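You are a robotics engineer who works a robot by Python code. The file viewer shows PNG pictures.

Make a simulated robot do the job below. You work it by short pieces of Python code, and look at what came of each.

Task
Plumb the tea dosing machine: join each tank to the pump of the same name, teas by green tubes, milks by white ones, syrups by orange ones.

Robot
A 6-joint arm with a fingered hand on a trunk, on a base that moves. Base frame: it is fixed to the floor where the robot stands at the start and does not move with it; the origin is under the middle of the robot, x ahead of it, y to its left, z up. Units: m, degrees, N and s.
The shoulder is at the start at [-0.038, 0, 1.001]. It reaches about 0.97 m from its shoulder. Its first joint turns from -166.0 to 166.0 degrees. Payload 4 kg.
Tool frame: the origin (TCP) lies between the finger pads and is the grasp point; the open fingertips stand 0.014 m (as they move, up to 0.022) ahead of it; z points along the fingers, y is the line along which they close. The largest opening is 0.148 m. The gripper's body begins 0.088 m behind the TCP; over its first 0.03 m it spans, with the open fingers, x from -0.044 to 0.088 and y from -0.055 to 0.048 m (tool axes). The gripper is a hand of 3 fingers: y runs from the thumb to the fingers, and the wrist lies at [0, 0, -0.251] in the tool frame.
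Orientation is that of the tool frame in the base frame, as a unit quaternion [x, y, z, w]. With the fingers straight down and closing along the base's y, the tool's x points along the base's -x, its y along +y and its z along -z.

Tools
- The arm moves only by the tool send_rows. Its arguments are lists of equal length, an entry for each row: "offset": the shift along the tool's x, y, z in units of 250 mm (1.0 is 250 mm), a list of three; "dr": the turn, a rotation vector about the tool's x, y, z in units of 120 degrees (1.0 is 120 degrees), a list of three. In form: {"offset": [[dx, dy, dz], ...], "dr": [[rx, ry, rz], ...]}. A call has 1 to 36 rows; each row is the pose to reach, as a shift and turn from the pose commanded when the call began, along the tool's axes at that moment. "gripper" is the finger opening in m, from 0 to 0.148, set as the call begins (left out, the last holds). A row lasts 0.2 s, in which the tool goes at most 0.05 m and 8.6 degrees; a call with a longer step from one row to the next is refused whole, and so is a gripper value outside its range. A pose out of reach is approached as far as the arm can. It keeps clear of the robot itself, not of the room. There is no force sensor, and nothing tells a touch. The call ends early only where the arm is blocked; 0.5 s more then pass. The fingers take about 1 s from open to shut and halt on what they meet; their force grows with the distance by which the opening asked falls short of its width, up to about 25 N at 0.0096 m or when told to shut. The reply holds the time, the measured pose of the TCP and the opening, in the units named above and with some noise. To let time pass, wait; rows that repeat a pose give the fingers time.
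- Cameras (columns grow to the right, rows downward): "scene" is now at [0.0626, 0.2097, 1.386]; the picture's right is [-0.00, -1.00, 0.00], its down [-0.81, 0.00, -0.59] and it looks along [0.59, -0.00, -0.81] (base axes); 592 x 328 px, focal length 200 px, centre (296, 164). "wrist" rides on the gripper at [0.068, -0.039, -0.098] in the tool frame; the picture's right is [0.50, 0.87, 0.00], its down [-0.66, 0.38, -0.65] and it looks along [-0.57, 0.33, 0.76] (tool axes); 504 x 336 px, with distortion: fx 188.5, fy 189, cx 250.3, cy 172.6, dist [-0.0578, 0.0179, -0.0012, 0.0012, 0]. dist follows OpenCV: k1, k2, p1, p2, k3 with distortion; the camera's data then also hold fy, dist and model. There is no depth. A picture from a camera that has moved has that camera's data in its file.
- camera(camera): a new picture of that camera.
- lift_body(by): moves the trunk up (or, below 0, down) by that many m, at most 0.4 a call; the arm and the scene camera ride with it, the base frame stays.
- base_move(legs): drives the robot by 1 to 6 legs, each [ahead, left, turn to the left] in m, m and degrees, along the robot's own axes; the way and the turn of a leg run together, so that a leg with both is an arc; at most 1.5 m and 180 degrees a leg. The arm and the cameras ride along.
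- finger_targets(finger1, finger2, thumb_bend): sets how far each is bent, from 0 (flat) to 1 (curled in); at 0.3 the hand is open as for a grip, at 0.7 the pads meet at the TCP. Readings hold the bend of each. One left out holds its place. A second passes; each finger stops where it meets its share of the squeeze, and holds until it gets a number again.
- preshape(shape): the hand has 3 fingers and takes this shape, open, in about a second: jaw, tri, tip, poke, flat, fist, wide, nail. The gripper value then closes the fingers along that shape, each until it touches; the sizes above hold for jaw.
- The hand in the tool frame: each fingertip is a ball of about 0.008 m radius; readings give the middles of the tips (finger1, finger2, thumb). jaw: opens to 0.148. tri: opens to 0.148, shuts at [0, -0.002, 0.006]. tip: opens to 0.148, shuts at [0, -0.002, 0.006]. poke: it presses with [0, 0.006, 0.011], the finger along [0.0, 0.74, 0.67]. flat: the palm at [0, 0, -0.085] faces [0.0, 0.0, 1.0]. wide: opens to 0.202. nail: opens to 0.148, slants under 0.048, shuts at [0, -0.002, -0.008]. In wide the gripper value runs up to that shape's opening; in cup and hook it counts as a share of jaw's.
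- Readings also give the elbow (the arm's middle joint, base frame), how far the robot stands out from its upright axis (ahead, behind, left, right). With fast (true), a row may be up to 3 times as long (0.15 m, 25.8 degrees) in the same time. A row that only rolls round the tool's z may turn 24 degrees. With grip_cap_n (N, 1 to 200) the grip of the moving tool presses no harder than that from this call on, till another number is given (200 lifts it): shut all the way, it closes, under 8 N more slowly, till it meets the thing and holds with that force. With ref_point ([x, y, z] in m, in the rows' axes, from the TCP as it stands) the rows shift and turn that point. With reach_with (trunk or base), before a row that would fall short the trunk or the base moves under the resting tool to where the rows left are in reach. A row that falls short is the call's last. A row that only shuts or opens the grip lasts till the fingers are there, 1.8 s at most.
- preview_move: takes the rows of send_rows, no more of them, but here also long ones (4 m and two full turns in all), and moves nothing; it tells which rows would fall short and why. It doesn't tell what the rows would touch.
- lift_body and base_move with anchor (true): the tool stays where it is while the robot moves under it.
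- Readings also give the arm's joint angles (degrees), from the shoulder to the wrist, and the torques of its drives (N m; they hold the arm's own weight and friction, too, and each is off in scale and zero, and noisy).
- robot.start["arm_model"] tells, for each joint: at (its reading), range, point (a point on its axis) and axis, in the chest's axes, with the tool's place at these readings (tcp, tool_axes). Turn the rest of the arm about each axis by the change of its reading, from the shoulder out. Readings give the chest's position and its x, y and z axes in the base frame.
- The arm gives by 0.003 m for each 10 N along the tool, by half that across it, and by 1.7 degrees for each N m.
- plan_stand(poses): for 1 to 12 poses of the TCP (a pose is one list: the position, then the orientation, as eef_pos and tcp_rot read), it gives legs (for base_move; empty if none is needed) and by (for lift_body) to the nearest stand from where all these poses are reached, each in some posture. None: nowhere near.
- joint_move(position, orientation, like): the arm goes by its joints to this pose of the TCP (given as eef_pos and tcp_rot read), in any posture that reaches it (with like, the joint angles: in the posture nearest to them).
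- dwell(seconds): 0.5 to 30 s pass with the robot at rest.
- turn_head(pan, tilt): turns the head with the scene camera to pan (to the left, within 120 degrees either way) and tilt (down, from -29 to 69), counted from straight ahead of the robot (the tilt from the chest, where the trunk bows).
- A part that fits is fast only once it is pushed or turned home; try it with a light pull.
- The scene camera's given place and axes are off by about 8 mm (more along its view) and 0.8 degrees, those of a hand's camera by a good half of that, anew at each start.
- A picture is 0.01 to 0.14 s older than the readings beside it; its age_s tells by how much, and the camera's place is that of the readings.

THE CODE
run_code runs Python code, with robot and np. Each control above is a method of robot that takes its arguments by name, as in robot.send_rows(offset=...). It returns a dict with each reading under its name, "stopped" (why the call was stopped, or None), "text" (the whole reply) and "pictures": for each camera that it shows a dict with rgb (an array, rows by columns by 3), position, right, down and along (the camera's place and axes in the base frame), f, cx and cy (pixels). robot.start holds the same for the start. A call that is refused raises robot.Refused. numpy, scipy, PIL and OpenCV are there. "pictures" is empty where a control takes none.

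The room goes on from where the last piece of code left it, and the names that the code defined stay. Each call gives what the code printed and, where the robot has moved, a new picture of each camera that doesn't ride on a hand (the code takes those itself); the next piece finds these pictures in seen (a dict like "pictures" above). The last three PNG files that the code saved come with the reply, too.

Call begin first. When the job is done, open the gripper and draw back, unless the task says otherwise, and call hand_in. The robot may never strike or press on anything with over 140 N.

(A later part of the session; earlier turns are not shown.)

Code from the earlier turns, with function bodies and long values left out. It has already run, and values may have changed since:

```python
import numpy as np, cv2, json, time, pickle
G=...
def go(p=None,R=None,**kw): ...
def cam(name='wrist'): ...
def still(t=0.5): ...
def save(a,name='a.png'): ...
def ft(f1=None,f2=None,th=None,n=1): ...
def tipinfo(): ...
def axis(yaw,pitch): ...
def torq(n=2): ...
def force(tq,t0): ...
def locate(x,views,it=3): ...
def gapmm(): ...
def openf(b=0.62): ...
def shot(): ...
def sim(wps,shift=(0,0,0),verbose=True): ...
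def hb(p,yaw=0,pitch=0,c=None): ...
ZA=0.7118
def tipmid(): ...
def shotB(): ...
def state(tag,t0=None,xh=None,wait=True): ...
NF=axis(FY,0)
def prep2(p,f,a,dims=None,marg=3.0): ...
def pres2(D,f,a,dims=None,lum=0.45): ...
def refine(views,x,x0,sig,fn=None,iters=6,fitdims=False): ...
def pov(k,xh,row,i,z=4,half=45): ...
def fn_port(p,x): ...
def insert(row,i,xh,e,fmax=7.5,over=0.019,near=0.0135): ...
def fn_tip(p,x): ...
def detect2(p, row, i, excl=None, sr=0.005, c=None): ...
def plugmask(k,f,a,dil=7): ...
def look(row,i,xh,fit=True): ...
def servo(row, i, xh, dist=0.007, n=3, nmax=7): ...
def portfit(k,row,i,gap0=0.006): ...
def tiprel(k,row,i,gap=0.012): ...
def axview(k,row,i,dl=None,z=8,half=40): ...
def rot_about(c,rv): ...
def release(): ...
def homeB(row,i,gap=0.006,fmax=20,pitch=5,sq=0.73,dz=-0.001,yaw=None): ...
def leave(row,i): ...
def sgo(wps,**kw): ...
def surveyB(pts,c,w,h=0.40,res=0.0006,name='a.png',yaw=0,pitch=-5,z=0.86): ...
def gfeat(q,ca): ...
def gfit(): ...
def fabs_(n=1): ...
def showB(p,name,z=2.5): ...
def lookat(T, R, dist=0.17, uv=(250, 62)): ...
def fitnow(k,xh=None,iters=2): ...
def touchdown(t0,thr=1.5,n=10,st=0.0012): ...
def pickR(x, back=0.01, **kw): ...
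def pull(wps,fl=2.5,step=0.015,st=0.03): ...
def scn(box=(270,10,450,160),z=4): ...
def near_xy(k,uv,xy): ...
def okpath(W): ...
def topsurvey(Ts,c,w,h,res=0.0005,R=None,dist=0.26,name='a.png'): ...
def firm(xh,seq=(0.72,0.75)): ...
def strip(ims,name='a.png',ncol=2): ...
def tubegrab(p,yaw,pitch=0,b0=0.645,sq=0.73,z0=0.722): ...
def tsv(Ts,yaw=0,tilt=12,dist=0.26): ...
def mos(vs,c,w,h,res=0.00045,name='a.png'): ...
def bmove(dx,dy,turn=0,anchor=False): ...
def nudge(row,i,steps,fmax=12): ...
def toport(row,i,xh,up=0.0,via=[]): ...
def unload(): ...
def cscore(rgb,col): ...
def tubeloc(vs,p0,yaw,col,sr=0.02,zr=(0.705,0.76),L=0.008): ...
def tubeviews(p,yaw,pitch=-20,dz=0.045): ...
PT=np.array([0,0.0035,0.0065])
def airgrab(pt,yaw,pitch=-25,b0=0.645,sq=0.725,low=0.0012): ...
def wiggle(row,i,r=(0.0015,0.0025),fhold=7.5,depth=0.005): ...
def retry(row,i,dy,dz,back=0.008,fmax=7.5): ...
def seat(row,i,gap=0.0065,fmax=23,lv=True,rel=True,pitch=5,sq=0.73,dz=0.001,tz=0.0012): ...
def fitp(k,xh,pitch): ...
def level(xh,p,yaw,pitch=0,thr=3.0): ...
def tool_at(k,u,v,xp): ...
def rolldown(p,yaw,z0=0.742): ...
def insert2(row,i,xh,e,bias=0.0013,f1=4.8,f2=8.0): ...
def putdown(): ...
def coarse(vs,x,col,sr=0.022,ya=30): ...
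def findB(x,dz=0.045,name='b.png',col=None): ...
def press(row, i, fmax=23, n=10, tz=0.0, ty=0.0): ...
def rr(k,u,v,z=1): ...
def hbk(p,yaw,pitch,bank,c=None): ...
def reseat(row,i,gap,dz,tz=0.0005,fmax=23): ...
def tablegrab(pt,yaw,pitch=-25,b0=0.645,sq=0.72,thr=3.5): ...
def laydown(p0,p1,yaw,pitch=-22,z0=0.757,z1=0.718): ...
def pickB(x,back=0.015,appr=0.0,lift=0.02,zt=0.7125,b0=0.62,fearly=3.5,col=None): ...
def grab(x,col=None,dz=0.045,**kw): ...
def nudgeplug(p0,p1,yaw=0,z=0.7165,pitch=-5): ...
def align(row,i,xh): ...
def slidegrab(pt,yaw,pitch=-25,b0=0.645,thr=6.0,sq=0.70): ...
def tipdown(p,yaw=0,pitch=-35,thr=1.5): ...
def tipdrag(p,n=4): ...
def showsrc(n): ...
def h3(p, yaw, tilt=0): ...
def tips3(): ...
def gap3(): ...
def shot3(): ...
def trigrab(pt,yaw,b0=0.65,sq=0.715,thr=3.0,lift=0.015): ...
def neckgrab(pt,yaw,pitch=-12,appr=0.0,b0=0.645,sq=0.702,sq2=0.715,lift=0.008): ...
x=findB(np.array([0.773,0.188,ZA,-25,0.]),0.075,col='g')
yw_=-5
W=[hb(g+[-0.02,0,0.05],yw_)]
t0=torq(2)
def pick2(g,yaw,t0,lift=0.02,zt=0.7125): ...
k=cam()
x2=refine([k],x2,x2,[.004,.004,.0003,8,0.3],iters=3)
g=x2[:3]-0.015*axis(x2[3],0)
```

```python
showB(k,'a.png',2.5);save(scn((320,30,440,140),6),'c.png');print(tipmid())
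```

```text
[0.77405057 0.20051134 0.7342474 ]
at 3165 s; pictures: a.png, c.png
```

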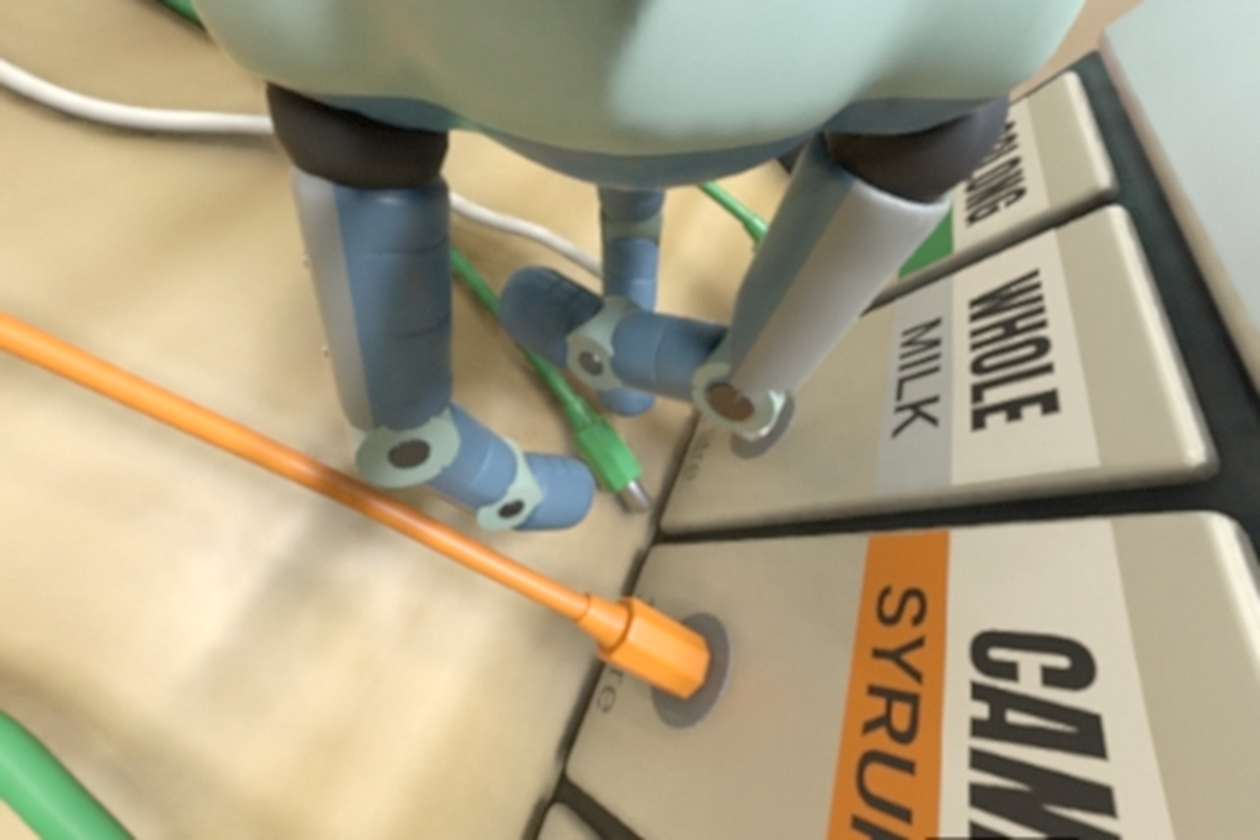

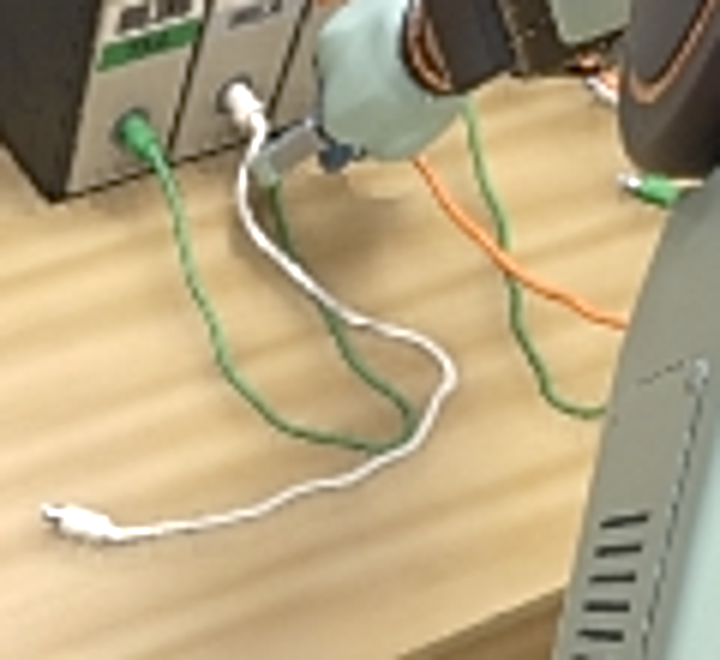

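```python
g=np.array([0.781,0.2095,0.7205])
sgo([hb(g+[0,0,0.010],-12)],step=0.005);t0=torq(2)
go(*hb(g,-12),step=0.005);print(force(torq(2),t0).round(1))
k=cam();x2=coarse([k],x2,'g',0.015,20);x2=locate(x2,[k]);x2=refine([k],x2,x2,[.004,.004,.0003,8,0.3],iters=3);print(x2.round(4),(x2[:3]-0.015*axis(x2[3],0)).round(4))
showB(k,'a.png',2)
```

```text
[ 1.8 -0.6  2.5]
coarse [ 7.82251e+02  8.05200e-01  2.11200e-01 -2.08112e+01]
[  0.803    0.2105   0.7117 -25.5404  -0.3053] [0.7895 0.217  0.7117]
at 3167 s; pictures: scene, a.png
```

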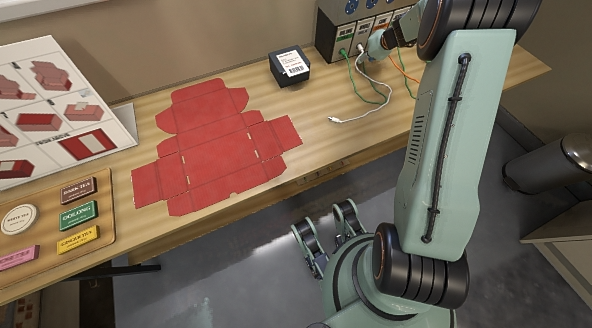

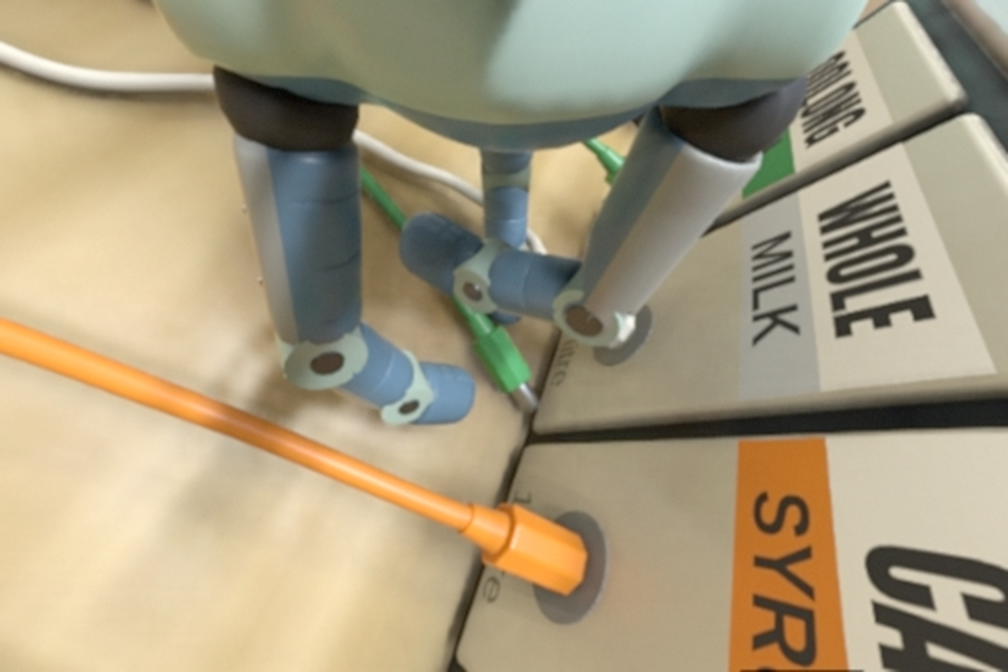

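```python
print(tipinfo())
go(G.cp+[-0.012,-0.008,0.008],step=0.005);go(G.cp+[-0.035,-0.008,0.012],step=0.008);go(G.cp+[-0.02,0,0.06],step=0.012);openf(0.62)
vs=tsv([(0.72,0.20),(0.58,0.25),(0.58,0.42)])
mos(vs,(0.64,0.28,ZA),0.50,0.40);
```

```text
r [22.2 28.2 29.7] z [  5.7   7.2 -39.4] gap 27.2 mid [-1.7 13.2  6.4] bend [0.62, 0.59, 1.0]
at 3179 s; pictures: scene, a.png
```

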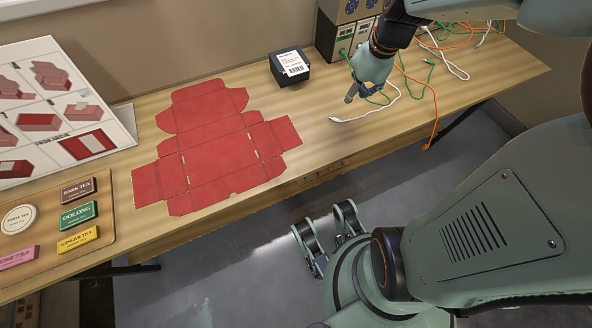

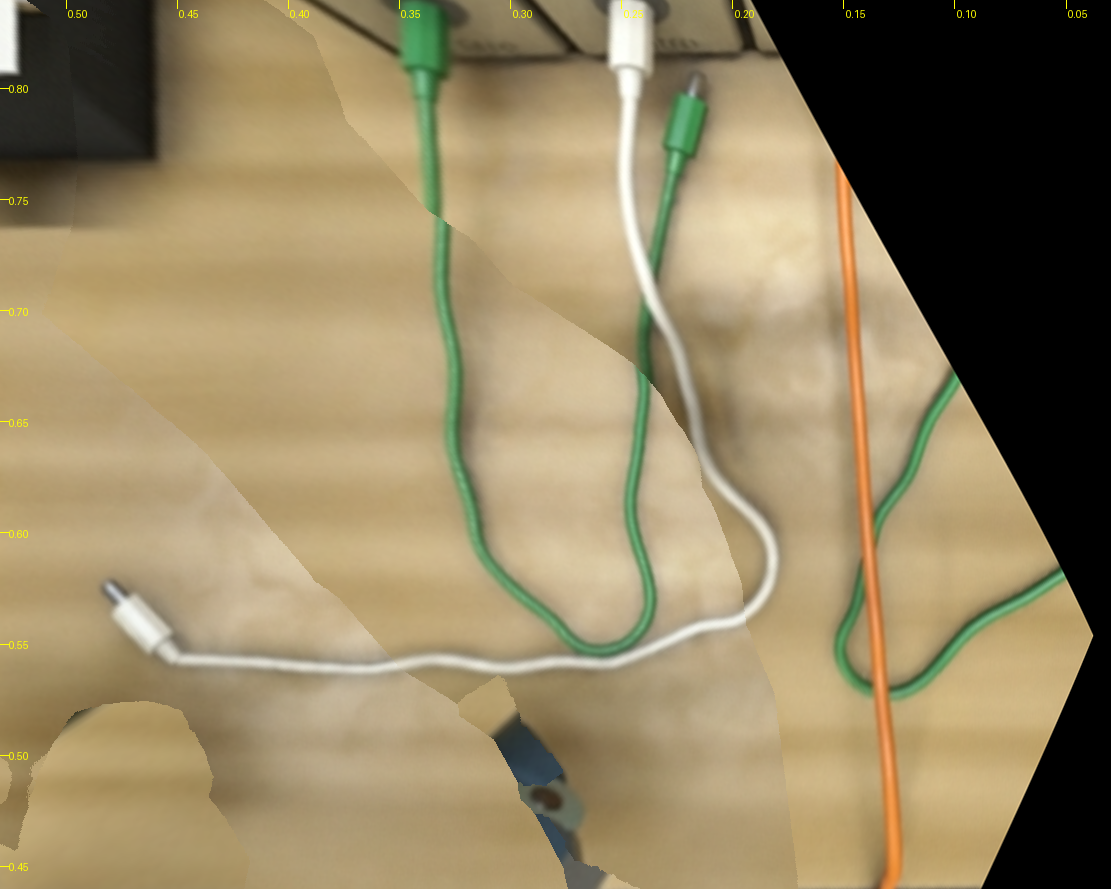

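```python
W=[hb((0.58,0.28,0.78),40,-35,PT),hb((0.58,0.27,0.76),85,-35,PT)];print(sim(W),okpath(W));sgo(W)
ft(0.66,0.66);ft(0.692,0.692)
g=tipdown((0.578,0.268),yaw=85)
tipdrag((0.558,0.335),4)
k=cam();showB(k,'a.png',2);save(scn((310,30,430,140),6),'b.png')
```

```text
sim ok True end [40. 22.  0. 90. 15. 61. 49.] margin [124.  74.  99.  28. 146.  54.  23.] min|q6| 48.0 maxstep 7.0 E 0.0001
True True
down [0.578  0.268  0.7111] [0.5801 0.2667 0.7142] [ 0.5 -0.8  5.2] 0.7
[ 1.4 -3.4  8.2] [0.5731 0.2812 0.7141]
[ 0.9 -0.2  3.7] [0.5641 0.301  0.7147]
[ 0.5 -0.8  3.5] [0.5626 0.3189 0.7147]
[ 0.3 -0.7  4.2] [0.5579 0.335  0.7134]
at 3202 s; pictures: scene, a.png, b.png
```

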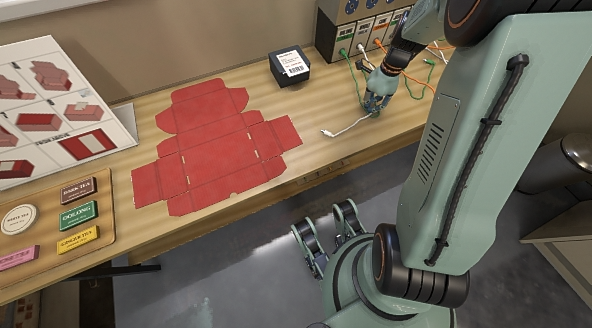

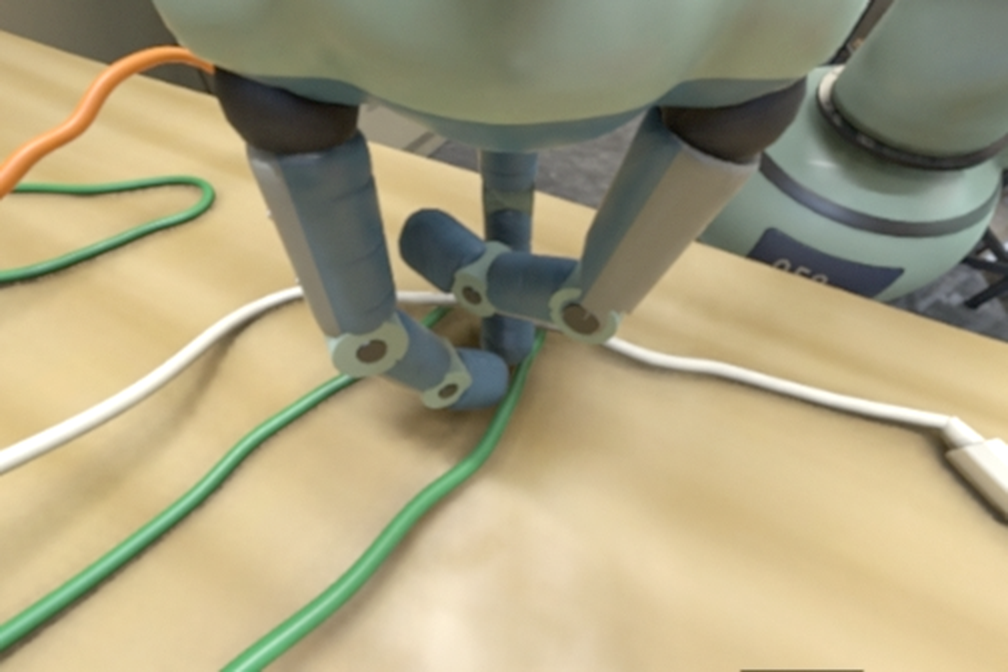

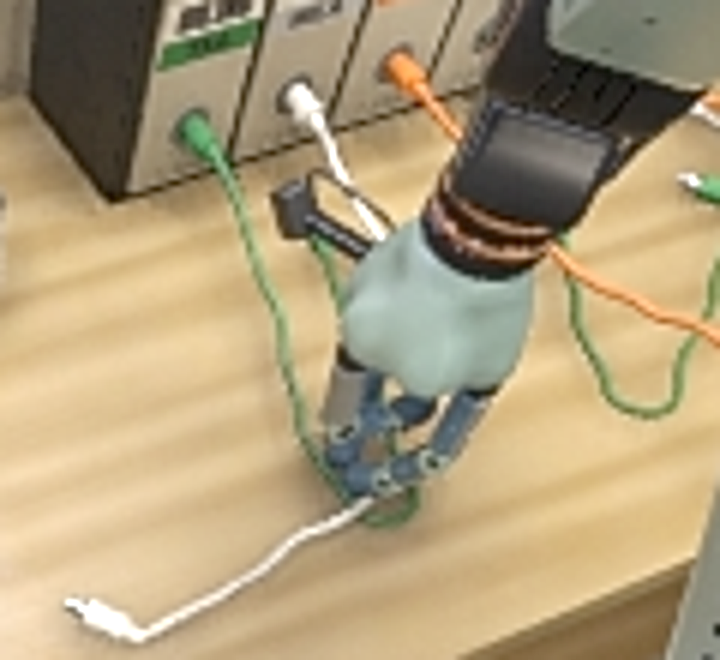

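```python
go(G.cp+[0,-0.004,0.002],step=0.004);go(G.cp+[0,-0.004,0.05],step=0.01);openf(0.62)
W=[hb((0.58,0.30,0.80),30,-30,PT)];print(sim(W),okpath(W));sgo(W)
vs=tsv([(0.72,0.25),(0.55,0.28),(0.55,0.43)])
mos(vs,(0.63,0.32,ZA),0.50,0.42);
```

```text
sim ok True end [ 41.  13.   0.  97.  22.  57. 100.] margin [123.  97.  99.  46. 142.  57.  72.] min|q6| 57.0 maxstep 4.0 E 0.0001
True True
at 3214 s; pictures: scene, a.png
```

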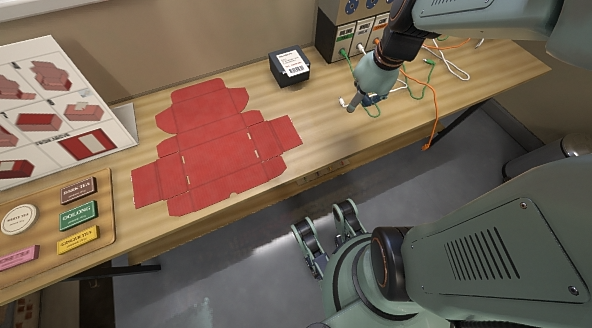

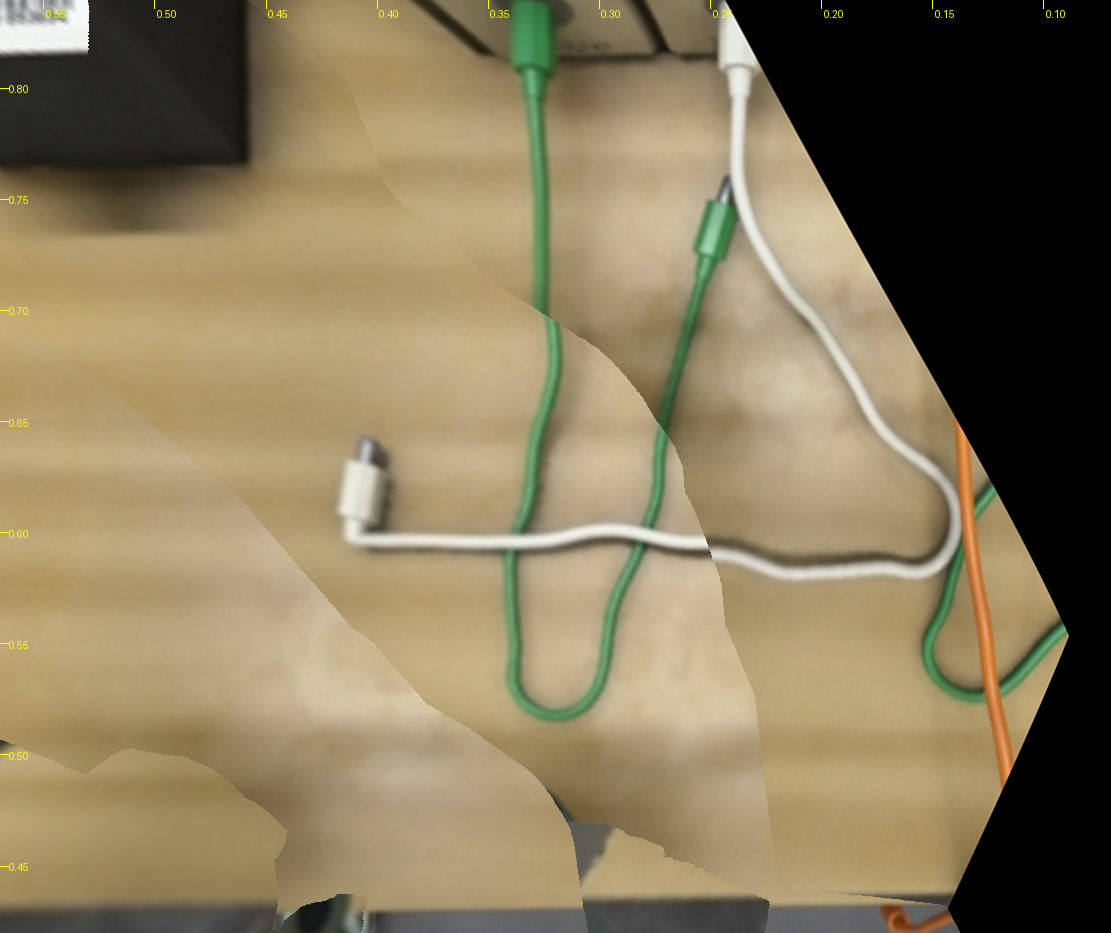

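```python
W=[hb((0.66,0.28,0.80),0,-15)];print(sim(W),okpath(W));sgo(W)
bmove(0,0.05)
x=findB(np.array([0.748,0.246,ZA,-15,0.]),0.06,col='g')
xh=pickB(x,col='g',appr=0.012);xh=firm(xh,(0.75,))
```

```text
sim ok True end [ 39.  16.   0.  96.  36.  42. 120.] margin [125.  69.  99.  23. 128.  67.  24.] min|q6| 42.0 maxstep 3.0 E 0.0
True True
None [-0.0192, 0.6406, 16.2] chest [0.107 0.621 0.882] pinch [0.661 0.328 0.8  ] [38.9, 15.6, 0.0, 95.9, 35.3, 41.7, 120.9]
coarse [ 6.917277e+02  7.494000e-01  2.446000e-01 -1.500000e+01]
plug [  0.7471   0.2445   0.7116 -16.866   -0.2927] 1.36
coarse [ 7.434777e+02  7.485000e-01  2.452000e-01 -1.686600e+01]
recheck -0.1 1.5 1.4
down 0.7124 [0.73   0.2506 0.7147] [ 0.1 -0.3  2.4]
shut 10.3 [0.7329 0.249  0.715 ] [ 0.1 -0.9  2.6]
shut 9.7 [0.737  0.2483 0.7149] [-0.7 -0.   0.7]
up plug [23.7  0.6  2.2] [ 18.6 -23.6] tips [ 2.2 -0.2  4.6] rel z -2.4 gap 10.1 [-1.3  0.3  0.4] cost 1.22
sq 0.75 plug [25.3  0.9  2.7] [ 18.6 -23.5] tips [2.5 0.5 5.1] rel z -2.4 gap 9.0  cost 1.17
r [12.2 13.4 27.9] z [  6.7   6.7 -39.3] gap 9.0 mid [-0.5  2.8  6.7] bend [0.68, 0.67, 1.0]
at 3239 s; pictures: scene, b.png, a.png
```

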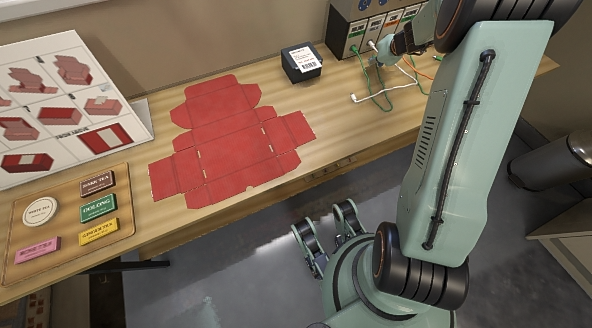

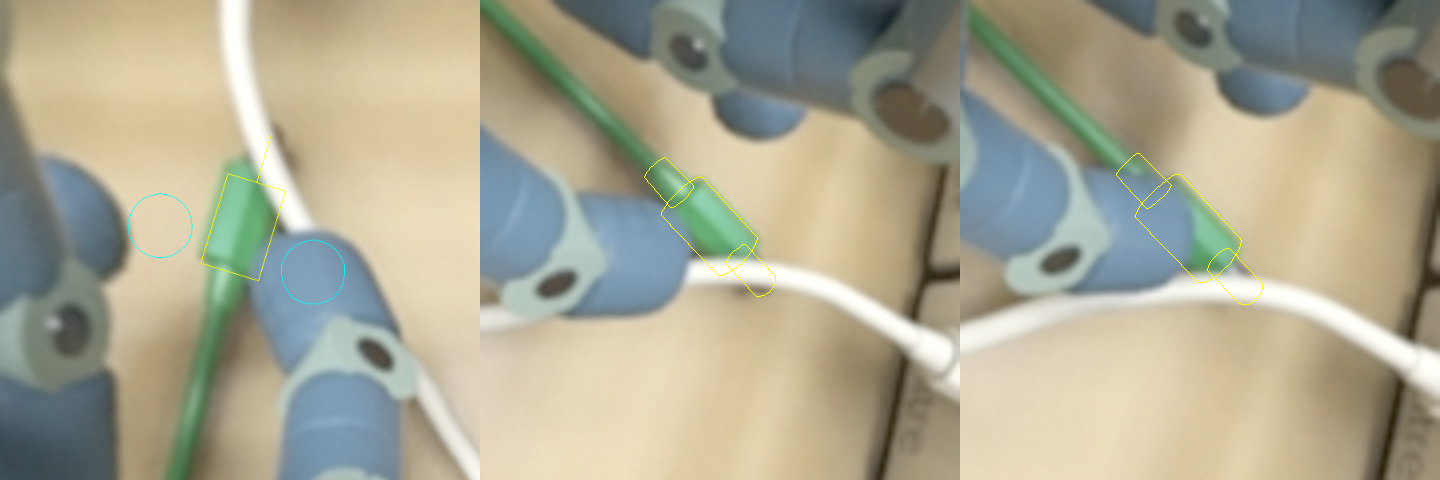

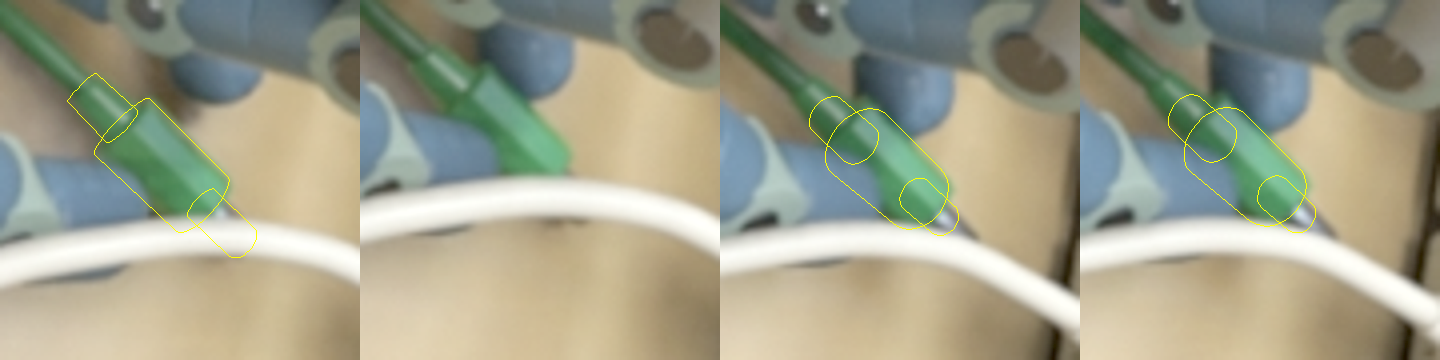

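```python
W=[hb((0.715,0.272,0.733),-12,0),hb((0.705,0.275,0.775),-5,0)]
print(sim(W),okpath(W));sgo(W,step=0.008);still(0.8)
G.ims=[];xh=state('up');save(np.hstack(G.ims));k=cam();showB(k,'b.png',2)
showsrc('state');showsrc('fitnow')
```

```text
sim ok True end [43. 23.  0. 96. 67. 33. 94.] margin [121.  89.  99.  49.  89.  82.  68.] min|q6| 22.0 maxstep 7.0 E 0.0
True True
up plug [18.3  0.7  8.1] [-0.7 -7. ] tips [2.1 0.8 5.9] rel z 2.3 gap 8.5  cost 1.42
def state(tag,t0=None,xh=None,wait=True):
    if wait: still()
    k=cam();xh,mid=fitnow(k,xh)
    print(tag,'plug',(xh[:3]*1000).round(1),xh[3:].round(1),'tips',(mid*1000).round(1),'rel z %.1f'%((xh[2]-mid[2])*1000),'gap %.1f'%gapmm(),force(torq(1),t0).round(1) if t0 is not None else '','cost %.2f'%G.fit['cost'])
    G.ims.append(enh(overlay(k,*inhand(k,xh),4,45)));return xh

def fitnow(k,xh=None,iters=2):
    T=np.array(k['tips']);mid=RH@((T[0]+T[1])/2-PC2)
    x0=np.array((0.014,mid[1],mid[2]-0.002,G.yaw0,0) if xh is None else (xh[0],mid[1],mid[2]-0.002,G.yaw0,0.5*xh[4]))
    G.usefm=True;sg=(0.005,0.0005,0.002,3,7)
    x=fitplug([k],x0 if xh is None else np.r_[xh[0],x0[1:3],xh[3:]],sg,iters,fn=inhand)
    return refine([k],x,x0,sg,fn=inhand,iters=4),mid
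at 3243 s; pictures: scene, a.png, b.png
```

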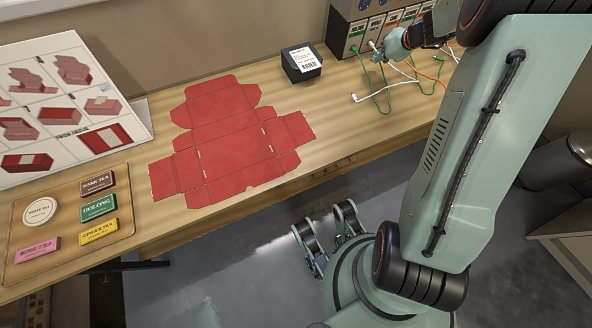

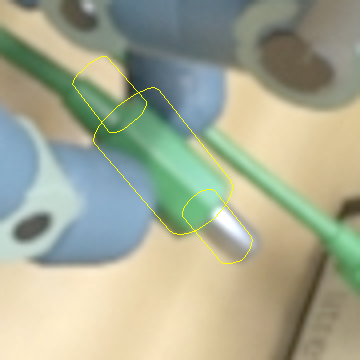

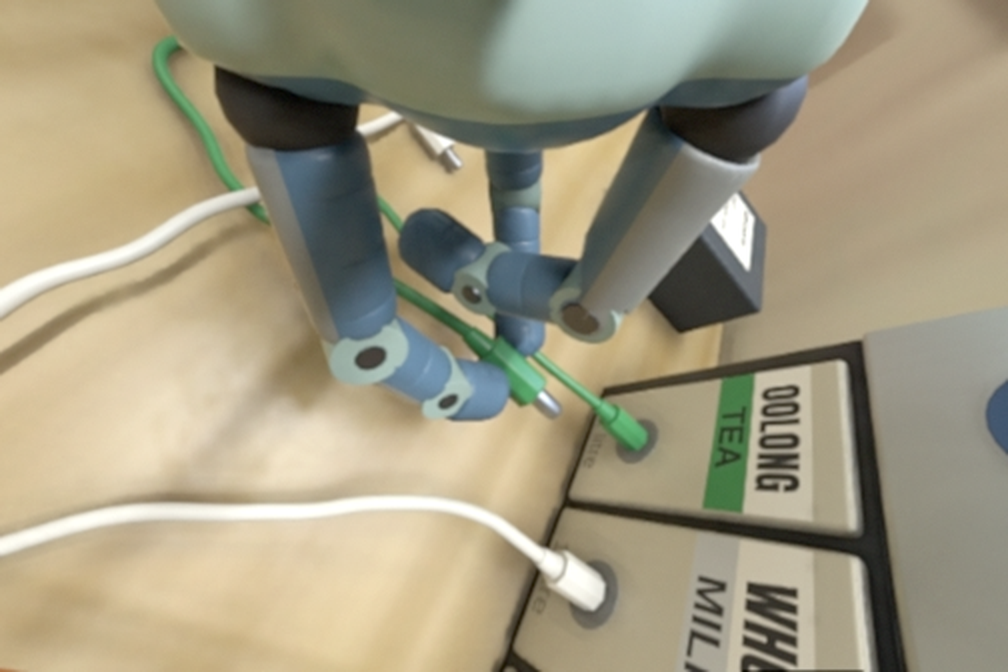

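```python
W=[hb((0.705,0.275,0.83),0,0),hb((0.71,0.30,0.88),0,0)]
print(sim(W),okpath(W));sgo(W,step=0.012);still(0.8)
save(scn((320,20,460,140),6),'c.png')
bmove(0,-0.14)
G.ims=[];xh=state('up',None,np.array([0.0195,0.0007,0.003,1,0]));save(np.hstack(G.ims));k=cam();showB(k,'b.png',2)
```

```text
sim ok True end [ 43.  15.   0.  90.  53.  43. 108.] margin [119.  96.  99.  50.  96.  72.  64.] min|q6| 32.0 maxstep 4.0 E 0.0
True True
None [0.0207, 0.5056, 16.2] chest [0.109 0.481 0.882] pinch [0.71  0.161 0.88 ] [43.2, 14.8, 0.0, 90.0, 52.4, 43.4, 108.7]
up plug [20.9  1.8  0.7] [4.7 6.6] tips [2.1 0.8 5.9] rel z -5.1 gap 8.5  cost 1.24
at 3250 s; pictures: scene, c.png, a.png, b.png
```

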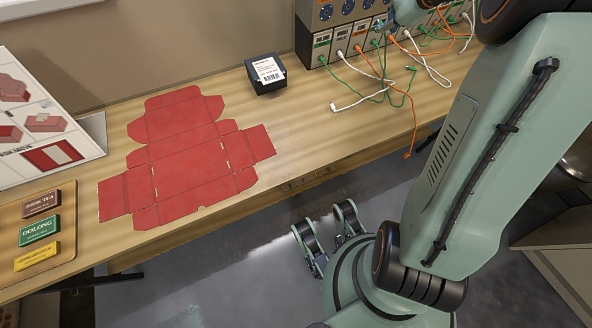

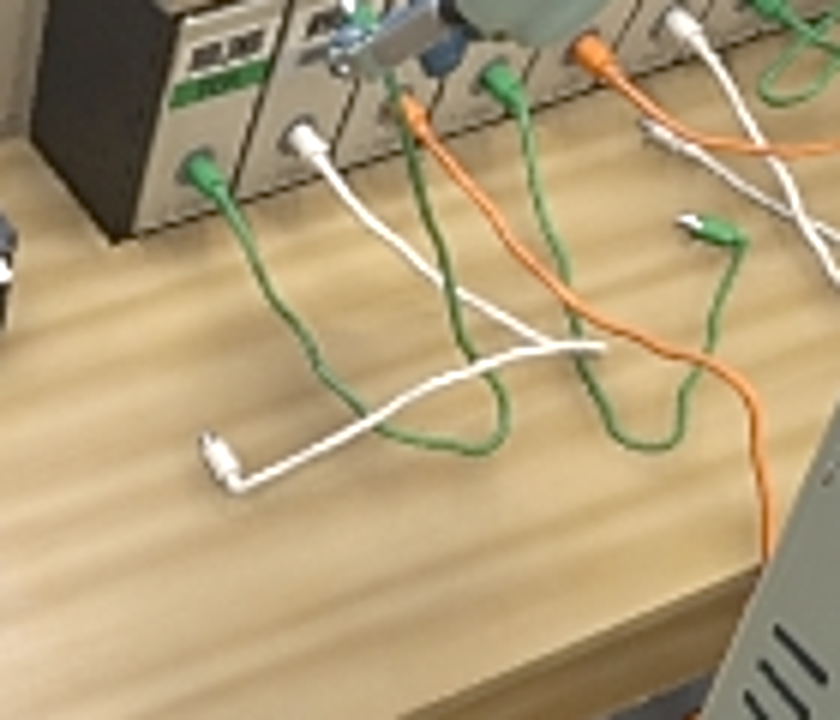

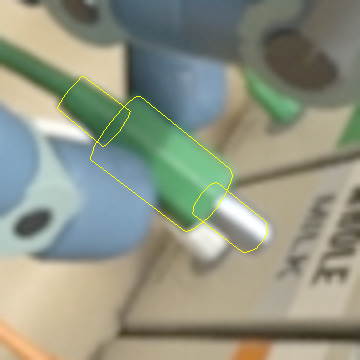

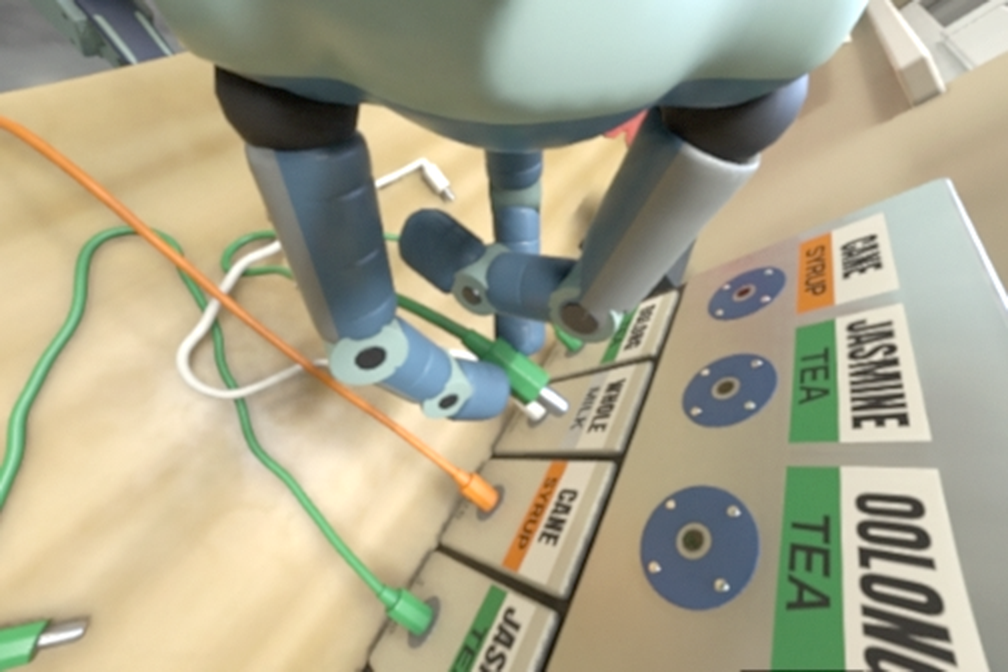

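```python
xh=np.array([0.0205,0.0012,0.0025,3,5.0])
xh,e=toport('P',3,xh,0,[])
print(xh,e)
```

```text
sim ok True end [ 38.  26.   0.  63.  33.  52. 134.] margin [121.  92.  99.  57. 112.  63.  38.] min|q6| 43.0 maxstep 6.0 E 0.0
 hand [21.1  1.6  0.4] [ 2.6 15.8] port ([0.7, 0.2], 0.92, 1.0) tip-port [-29.5  -0.4   6.2] axis [ 0.8 11.1] gap 8.5
 hand [21.9  2.4 -1.2] [ 0.3 22. ] port ([1.0, 0.7], 0.91, 1.0) tip-port [-21.1  -1.    3.4] axis [-1.4 11.7] gap 8.5
 hand [22.2  2.5 -1.6] [ 0.9 22.4] port ([0.7, 0.6], 0.86, 1.0) tip-port [-15.4  -0.2   3.2] axis [-0.1  8.2] gap 8.5
 fits [[21.8, 2.6, -1.4, 0.0, 20.1], [22.2, 2.7, -1.8, 1.4, 20.1], [22.4, 2.9, -2.3, 2.2, 20.1]]
 mean [22.2  2.7 -1.8] [ 1.4 20.1]
 hand [22.2  2.7 -1.8] [ 1.4 20.1] port ([0.1, 1.4], 0.8, 1.0) tip-port [-9.9 -0.9 -0.6] axis [0.8 0.1] gap 8.5
 hand [22.2  2.7 -1.8] [ 1.4 20.1] port ([0.2, 0.4], 0.81, 0.97) tip-port [-8.4  0.4  1. ] axis [0.8 0.1] gap 8.5
 hand [22.2  2.7 -1.8] [ 1.4 20.1] port ([2.5, -1.5], 0.76, 0.93) tip-port [-7.1 -1.6  1.3] axis [0.8 0.1] gap 8.5
[ 2.21603428e-02  2.72169936e-03 -1.77680643e-03  1.39756310e+00
  2.01283635e+01] [-0.007  0.     0.   ]
at 3262 s; pictures: scene, c.png
```

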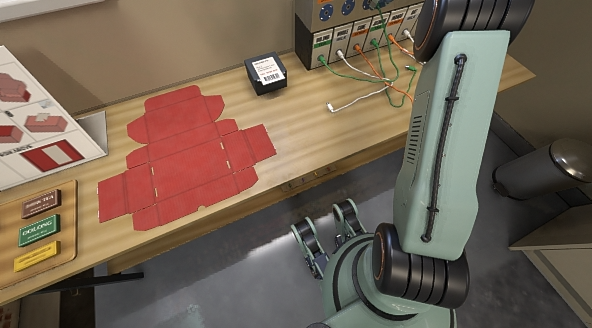

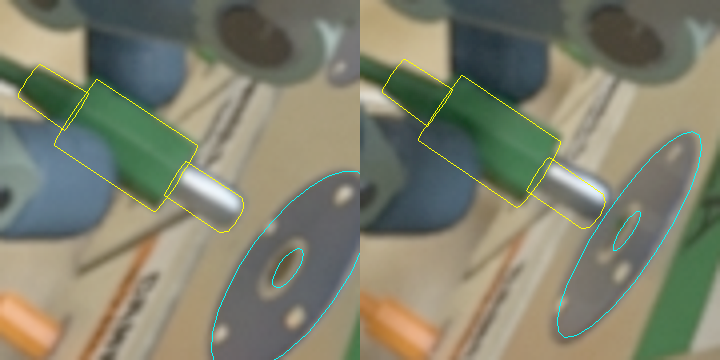

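```python
print(force(torq(2),torq(1)).round(1))
go(G.cp-NF*0.03,step=0.008);still()
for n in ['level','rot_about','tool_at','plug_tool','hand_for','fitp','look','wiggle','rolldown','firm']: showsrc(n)
```

```text
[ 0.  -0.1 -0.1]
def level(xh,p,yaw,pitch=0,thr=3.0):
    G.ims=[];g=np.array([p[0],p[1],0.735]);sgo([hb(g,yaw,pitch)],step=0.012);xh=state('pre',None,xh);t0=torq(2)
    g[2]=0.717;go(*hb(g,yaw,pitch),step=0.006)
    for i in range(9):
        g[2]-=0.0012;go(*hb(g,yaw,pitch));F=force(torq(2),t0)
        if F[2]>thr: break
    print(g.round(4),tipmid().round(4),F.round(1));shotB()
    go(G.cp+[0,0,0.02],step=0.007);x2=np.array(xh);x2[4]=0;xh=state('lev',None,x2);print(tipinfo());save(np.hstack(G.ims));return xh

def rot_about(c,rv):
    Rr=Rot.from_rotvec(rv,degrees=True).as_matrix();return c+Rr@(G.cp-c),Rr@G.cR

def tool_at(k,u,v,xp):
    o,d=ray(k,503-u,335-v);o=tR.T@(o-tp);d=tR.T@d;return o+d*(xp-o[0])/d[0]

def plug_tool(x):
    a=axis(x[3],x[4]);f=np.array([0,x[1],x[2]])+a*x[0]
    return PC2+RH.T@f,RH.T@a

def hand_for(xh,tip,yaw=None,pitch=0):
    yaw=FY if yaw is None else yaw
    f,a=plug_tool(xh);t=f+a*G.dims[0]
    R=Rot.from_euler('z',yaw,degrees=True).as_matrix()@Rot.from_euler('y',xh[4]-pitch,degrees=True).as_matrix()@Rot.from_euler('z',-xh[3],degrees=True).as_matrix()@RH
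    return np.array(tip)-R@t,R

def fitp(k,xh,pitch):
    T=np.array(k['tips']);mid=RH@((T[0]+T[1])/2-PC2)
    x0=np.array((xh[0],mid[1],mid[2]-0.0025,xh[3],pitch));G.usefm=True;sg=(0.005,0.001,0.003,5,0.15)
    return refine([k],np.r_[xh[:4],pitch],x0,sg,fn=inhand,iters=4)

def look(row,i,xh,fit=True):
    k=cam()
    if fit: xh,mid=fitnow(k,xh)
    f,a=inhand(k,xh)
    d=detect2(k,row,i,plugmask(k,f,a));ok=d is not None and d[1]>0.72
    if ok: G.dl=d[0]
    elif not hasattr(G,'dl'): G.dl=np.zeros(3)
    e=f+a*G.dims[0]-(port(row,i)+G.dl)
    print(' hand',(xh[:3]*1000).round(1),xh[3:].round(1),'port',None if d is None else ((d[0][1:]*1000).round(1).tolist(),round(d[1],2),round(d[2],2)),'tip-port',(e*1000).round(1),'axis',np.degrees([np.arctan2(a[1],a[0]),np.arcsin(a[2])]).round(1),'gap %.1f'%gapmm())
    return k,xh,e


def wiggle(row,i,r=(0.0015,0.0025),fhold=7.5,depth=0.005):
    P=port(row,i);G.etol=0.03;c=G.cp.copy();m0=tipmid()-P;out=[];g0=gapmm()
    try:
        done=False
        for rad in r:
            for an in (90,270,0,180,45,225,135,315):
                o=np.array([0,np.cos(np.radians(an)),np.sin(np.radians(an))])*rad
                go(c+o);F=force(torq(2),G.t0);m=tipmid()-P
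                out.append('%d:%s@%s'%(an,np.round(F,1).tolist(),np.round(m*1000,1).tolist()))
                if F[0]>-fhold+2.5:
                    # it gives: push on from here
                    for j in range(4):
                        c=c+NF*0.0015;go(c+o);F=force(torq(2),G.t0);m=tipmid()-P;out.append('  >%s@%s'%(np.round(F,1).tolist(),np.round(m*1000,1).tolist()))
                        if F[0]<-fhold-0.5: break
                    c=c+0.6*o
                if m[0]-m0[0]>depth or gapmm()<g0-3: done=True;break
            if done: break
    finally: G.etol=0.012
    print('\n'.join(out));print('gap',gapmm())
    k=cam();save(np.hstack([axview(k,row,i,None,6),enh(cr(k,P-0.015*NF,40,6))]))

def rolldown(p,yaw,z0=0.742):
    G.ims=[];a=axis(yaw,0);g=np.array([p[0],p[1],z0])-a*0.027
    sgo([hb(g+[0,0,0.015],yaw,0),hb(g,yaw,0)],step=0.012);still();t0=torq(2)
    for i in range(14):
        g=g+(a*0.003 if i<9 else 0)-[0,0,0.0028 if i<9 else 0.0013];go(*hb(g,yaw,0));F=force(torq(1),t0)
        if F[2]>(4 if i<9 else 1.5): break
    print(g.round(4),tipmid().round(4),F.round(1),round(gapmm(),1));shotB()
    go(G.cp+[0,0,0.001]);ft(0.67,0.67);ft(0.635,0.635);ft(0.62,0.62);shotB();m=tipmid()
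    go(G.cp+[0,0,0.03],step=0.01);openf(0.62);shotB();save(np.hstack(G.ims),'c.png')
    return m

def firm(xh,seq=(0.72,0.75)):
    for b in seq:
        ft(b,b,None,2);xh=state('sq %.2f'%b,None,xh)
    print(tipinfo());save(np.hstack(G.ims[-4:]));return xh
at 3264 s; pictures: scene
```

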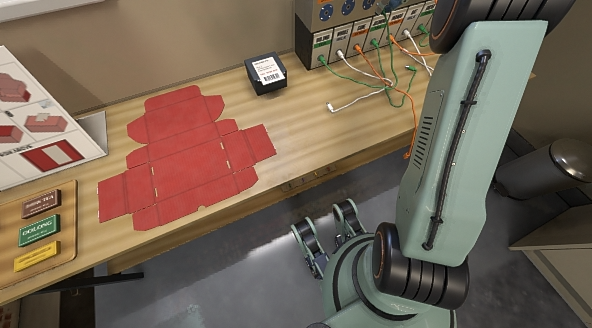

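```python
G.ims=[];xh=state('now',None,xh);k=cam();showB(k,'b.png',2.5);save(np.hstack(G.ims));save(scn((300,10,440,140),6),'c.png');print(tipinfo(),G.dims)
```

```text
now plug [22.6  2.3 -2. ] [ 5.7 24.9] tips [2.1 0.8 5.9] rel z -7.8 gap 8.5  cost 1.28
r [11.6 13.4 27.9] z [  5.    6.7 -39.3] gap 8.5 mid [-0.8  2.6  5.9] bend [0.68, 0.67, 1.0] [0.0136 0.0039 0.023  0.0076 0.011  0.0043]
at 3266 s; pictures: scene, b.png, a.png, c.png
```

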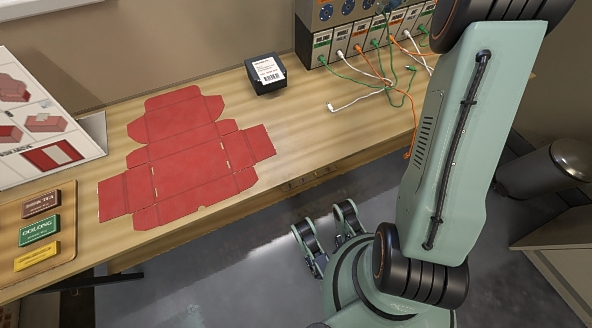

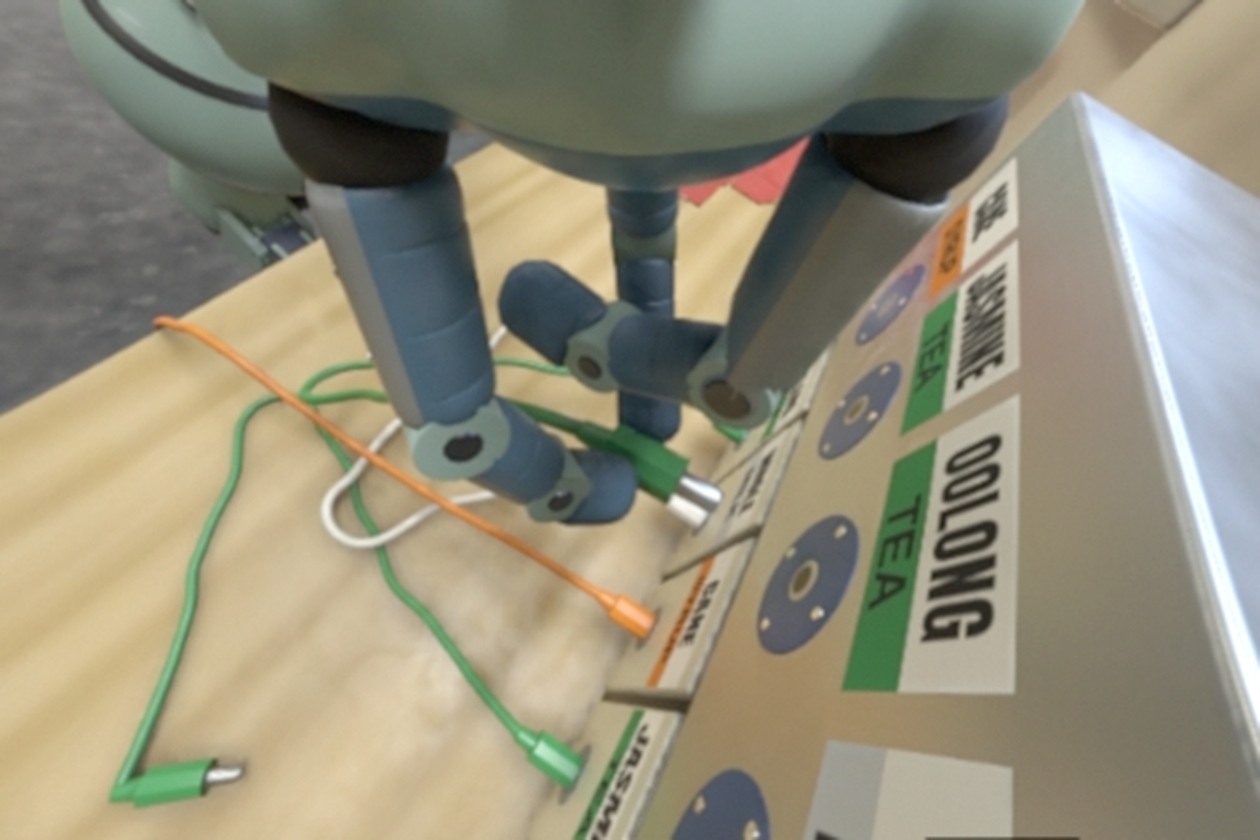

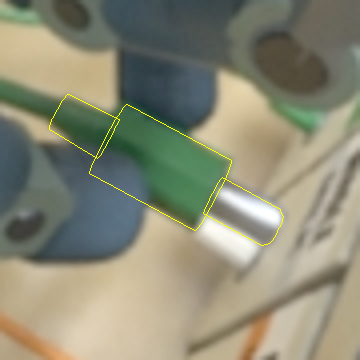

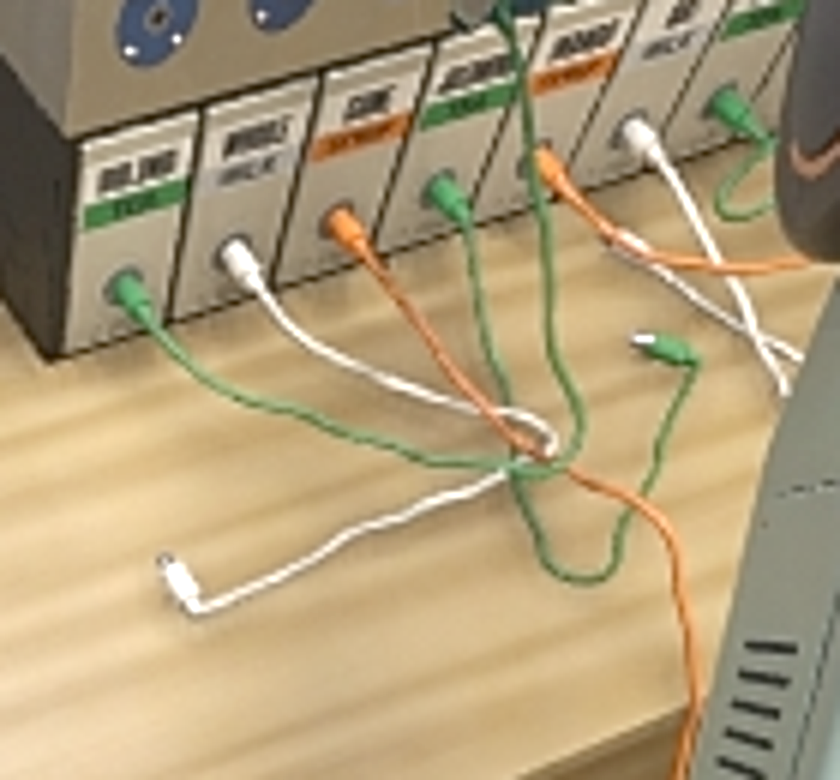

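```python
W=[hb((0.72,0.20,0.88),0,-5),hb((0.70,0.275,0.82),-4,0),hb((0.705,0.275,0.76),-8,0)]
print(sim(W),okpath(W));sgo(W,step=0.012);still(0.8)
G.ims=[];xh=state('now',None,xh);k=cam();showB(k,'b.png',2);save(np.hstack(G.ims));save(scn((300,20,440,140),6),'c.png')
```

```text
sim ok True end [ 27.  13.   0. 114.  85.  16.  86.] margin [126.  89.  99.  33.  79.  44.  30.] min|q6| 16.0 maxstep 11.0 E 0.0001
True True
now plug [21.8  1.3  0.1] [ 5.8 25.5] tips [2.1 0.8 5.9] rel z -5.7 gap 8.5  cost 1.11
at 3272 s; pictures: scene, b.png, a.png, c.png
```

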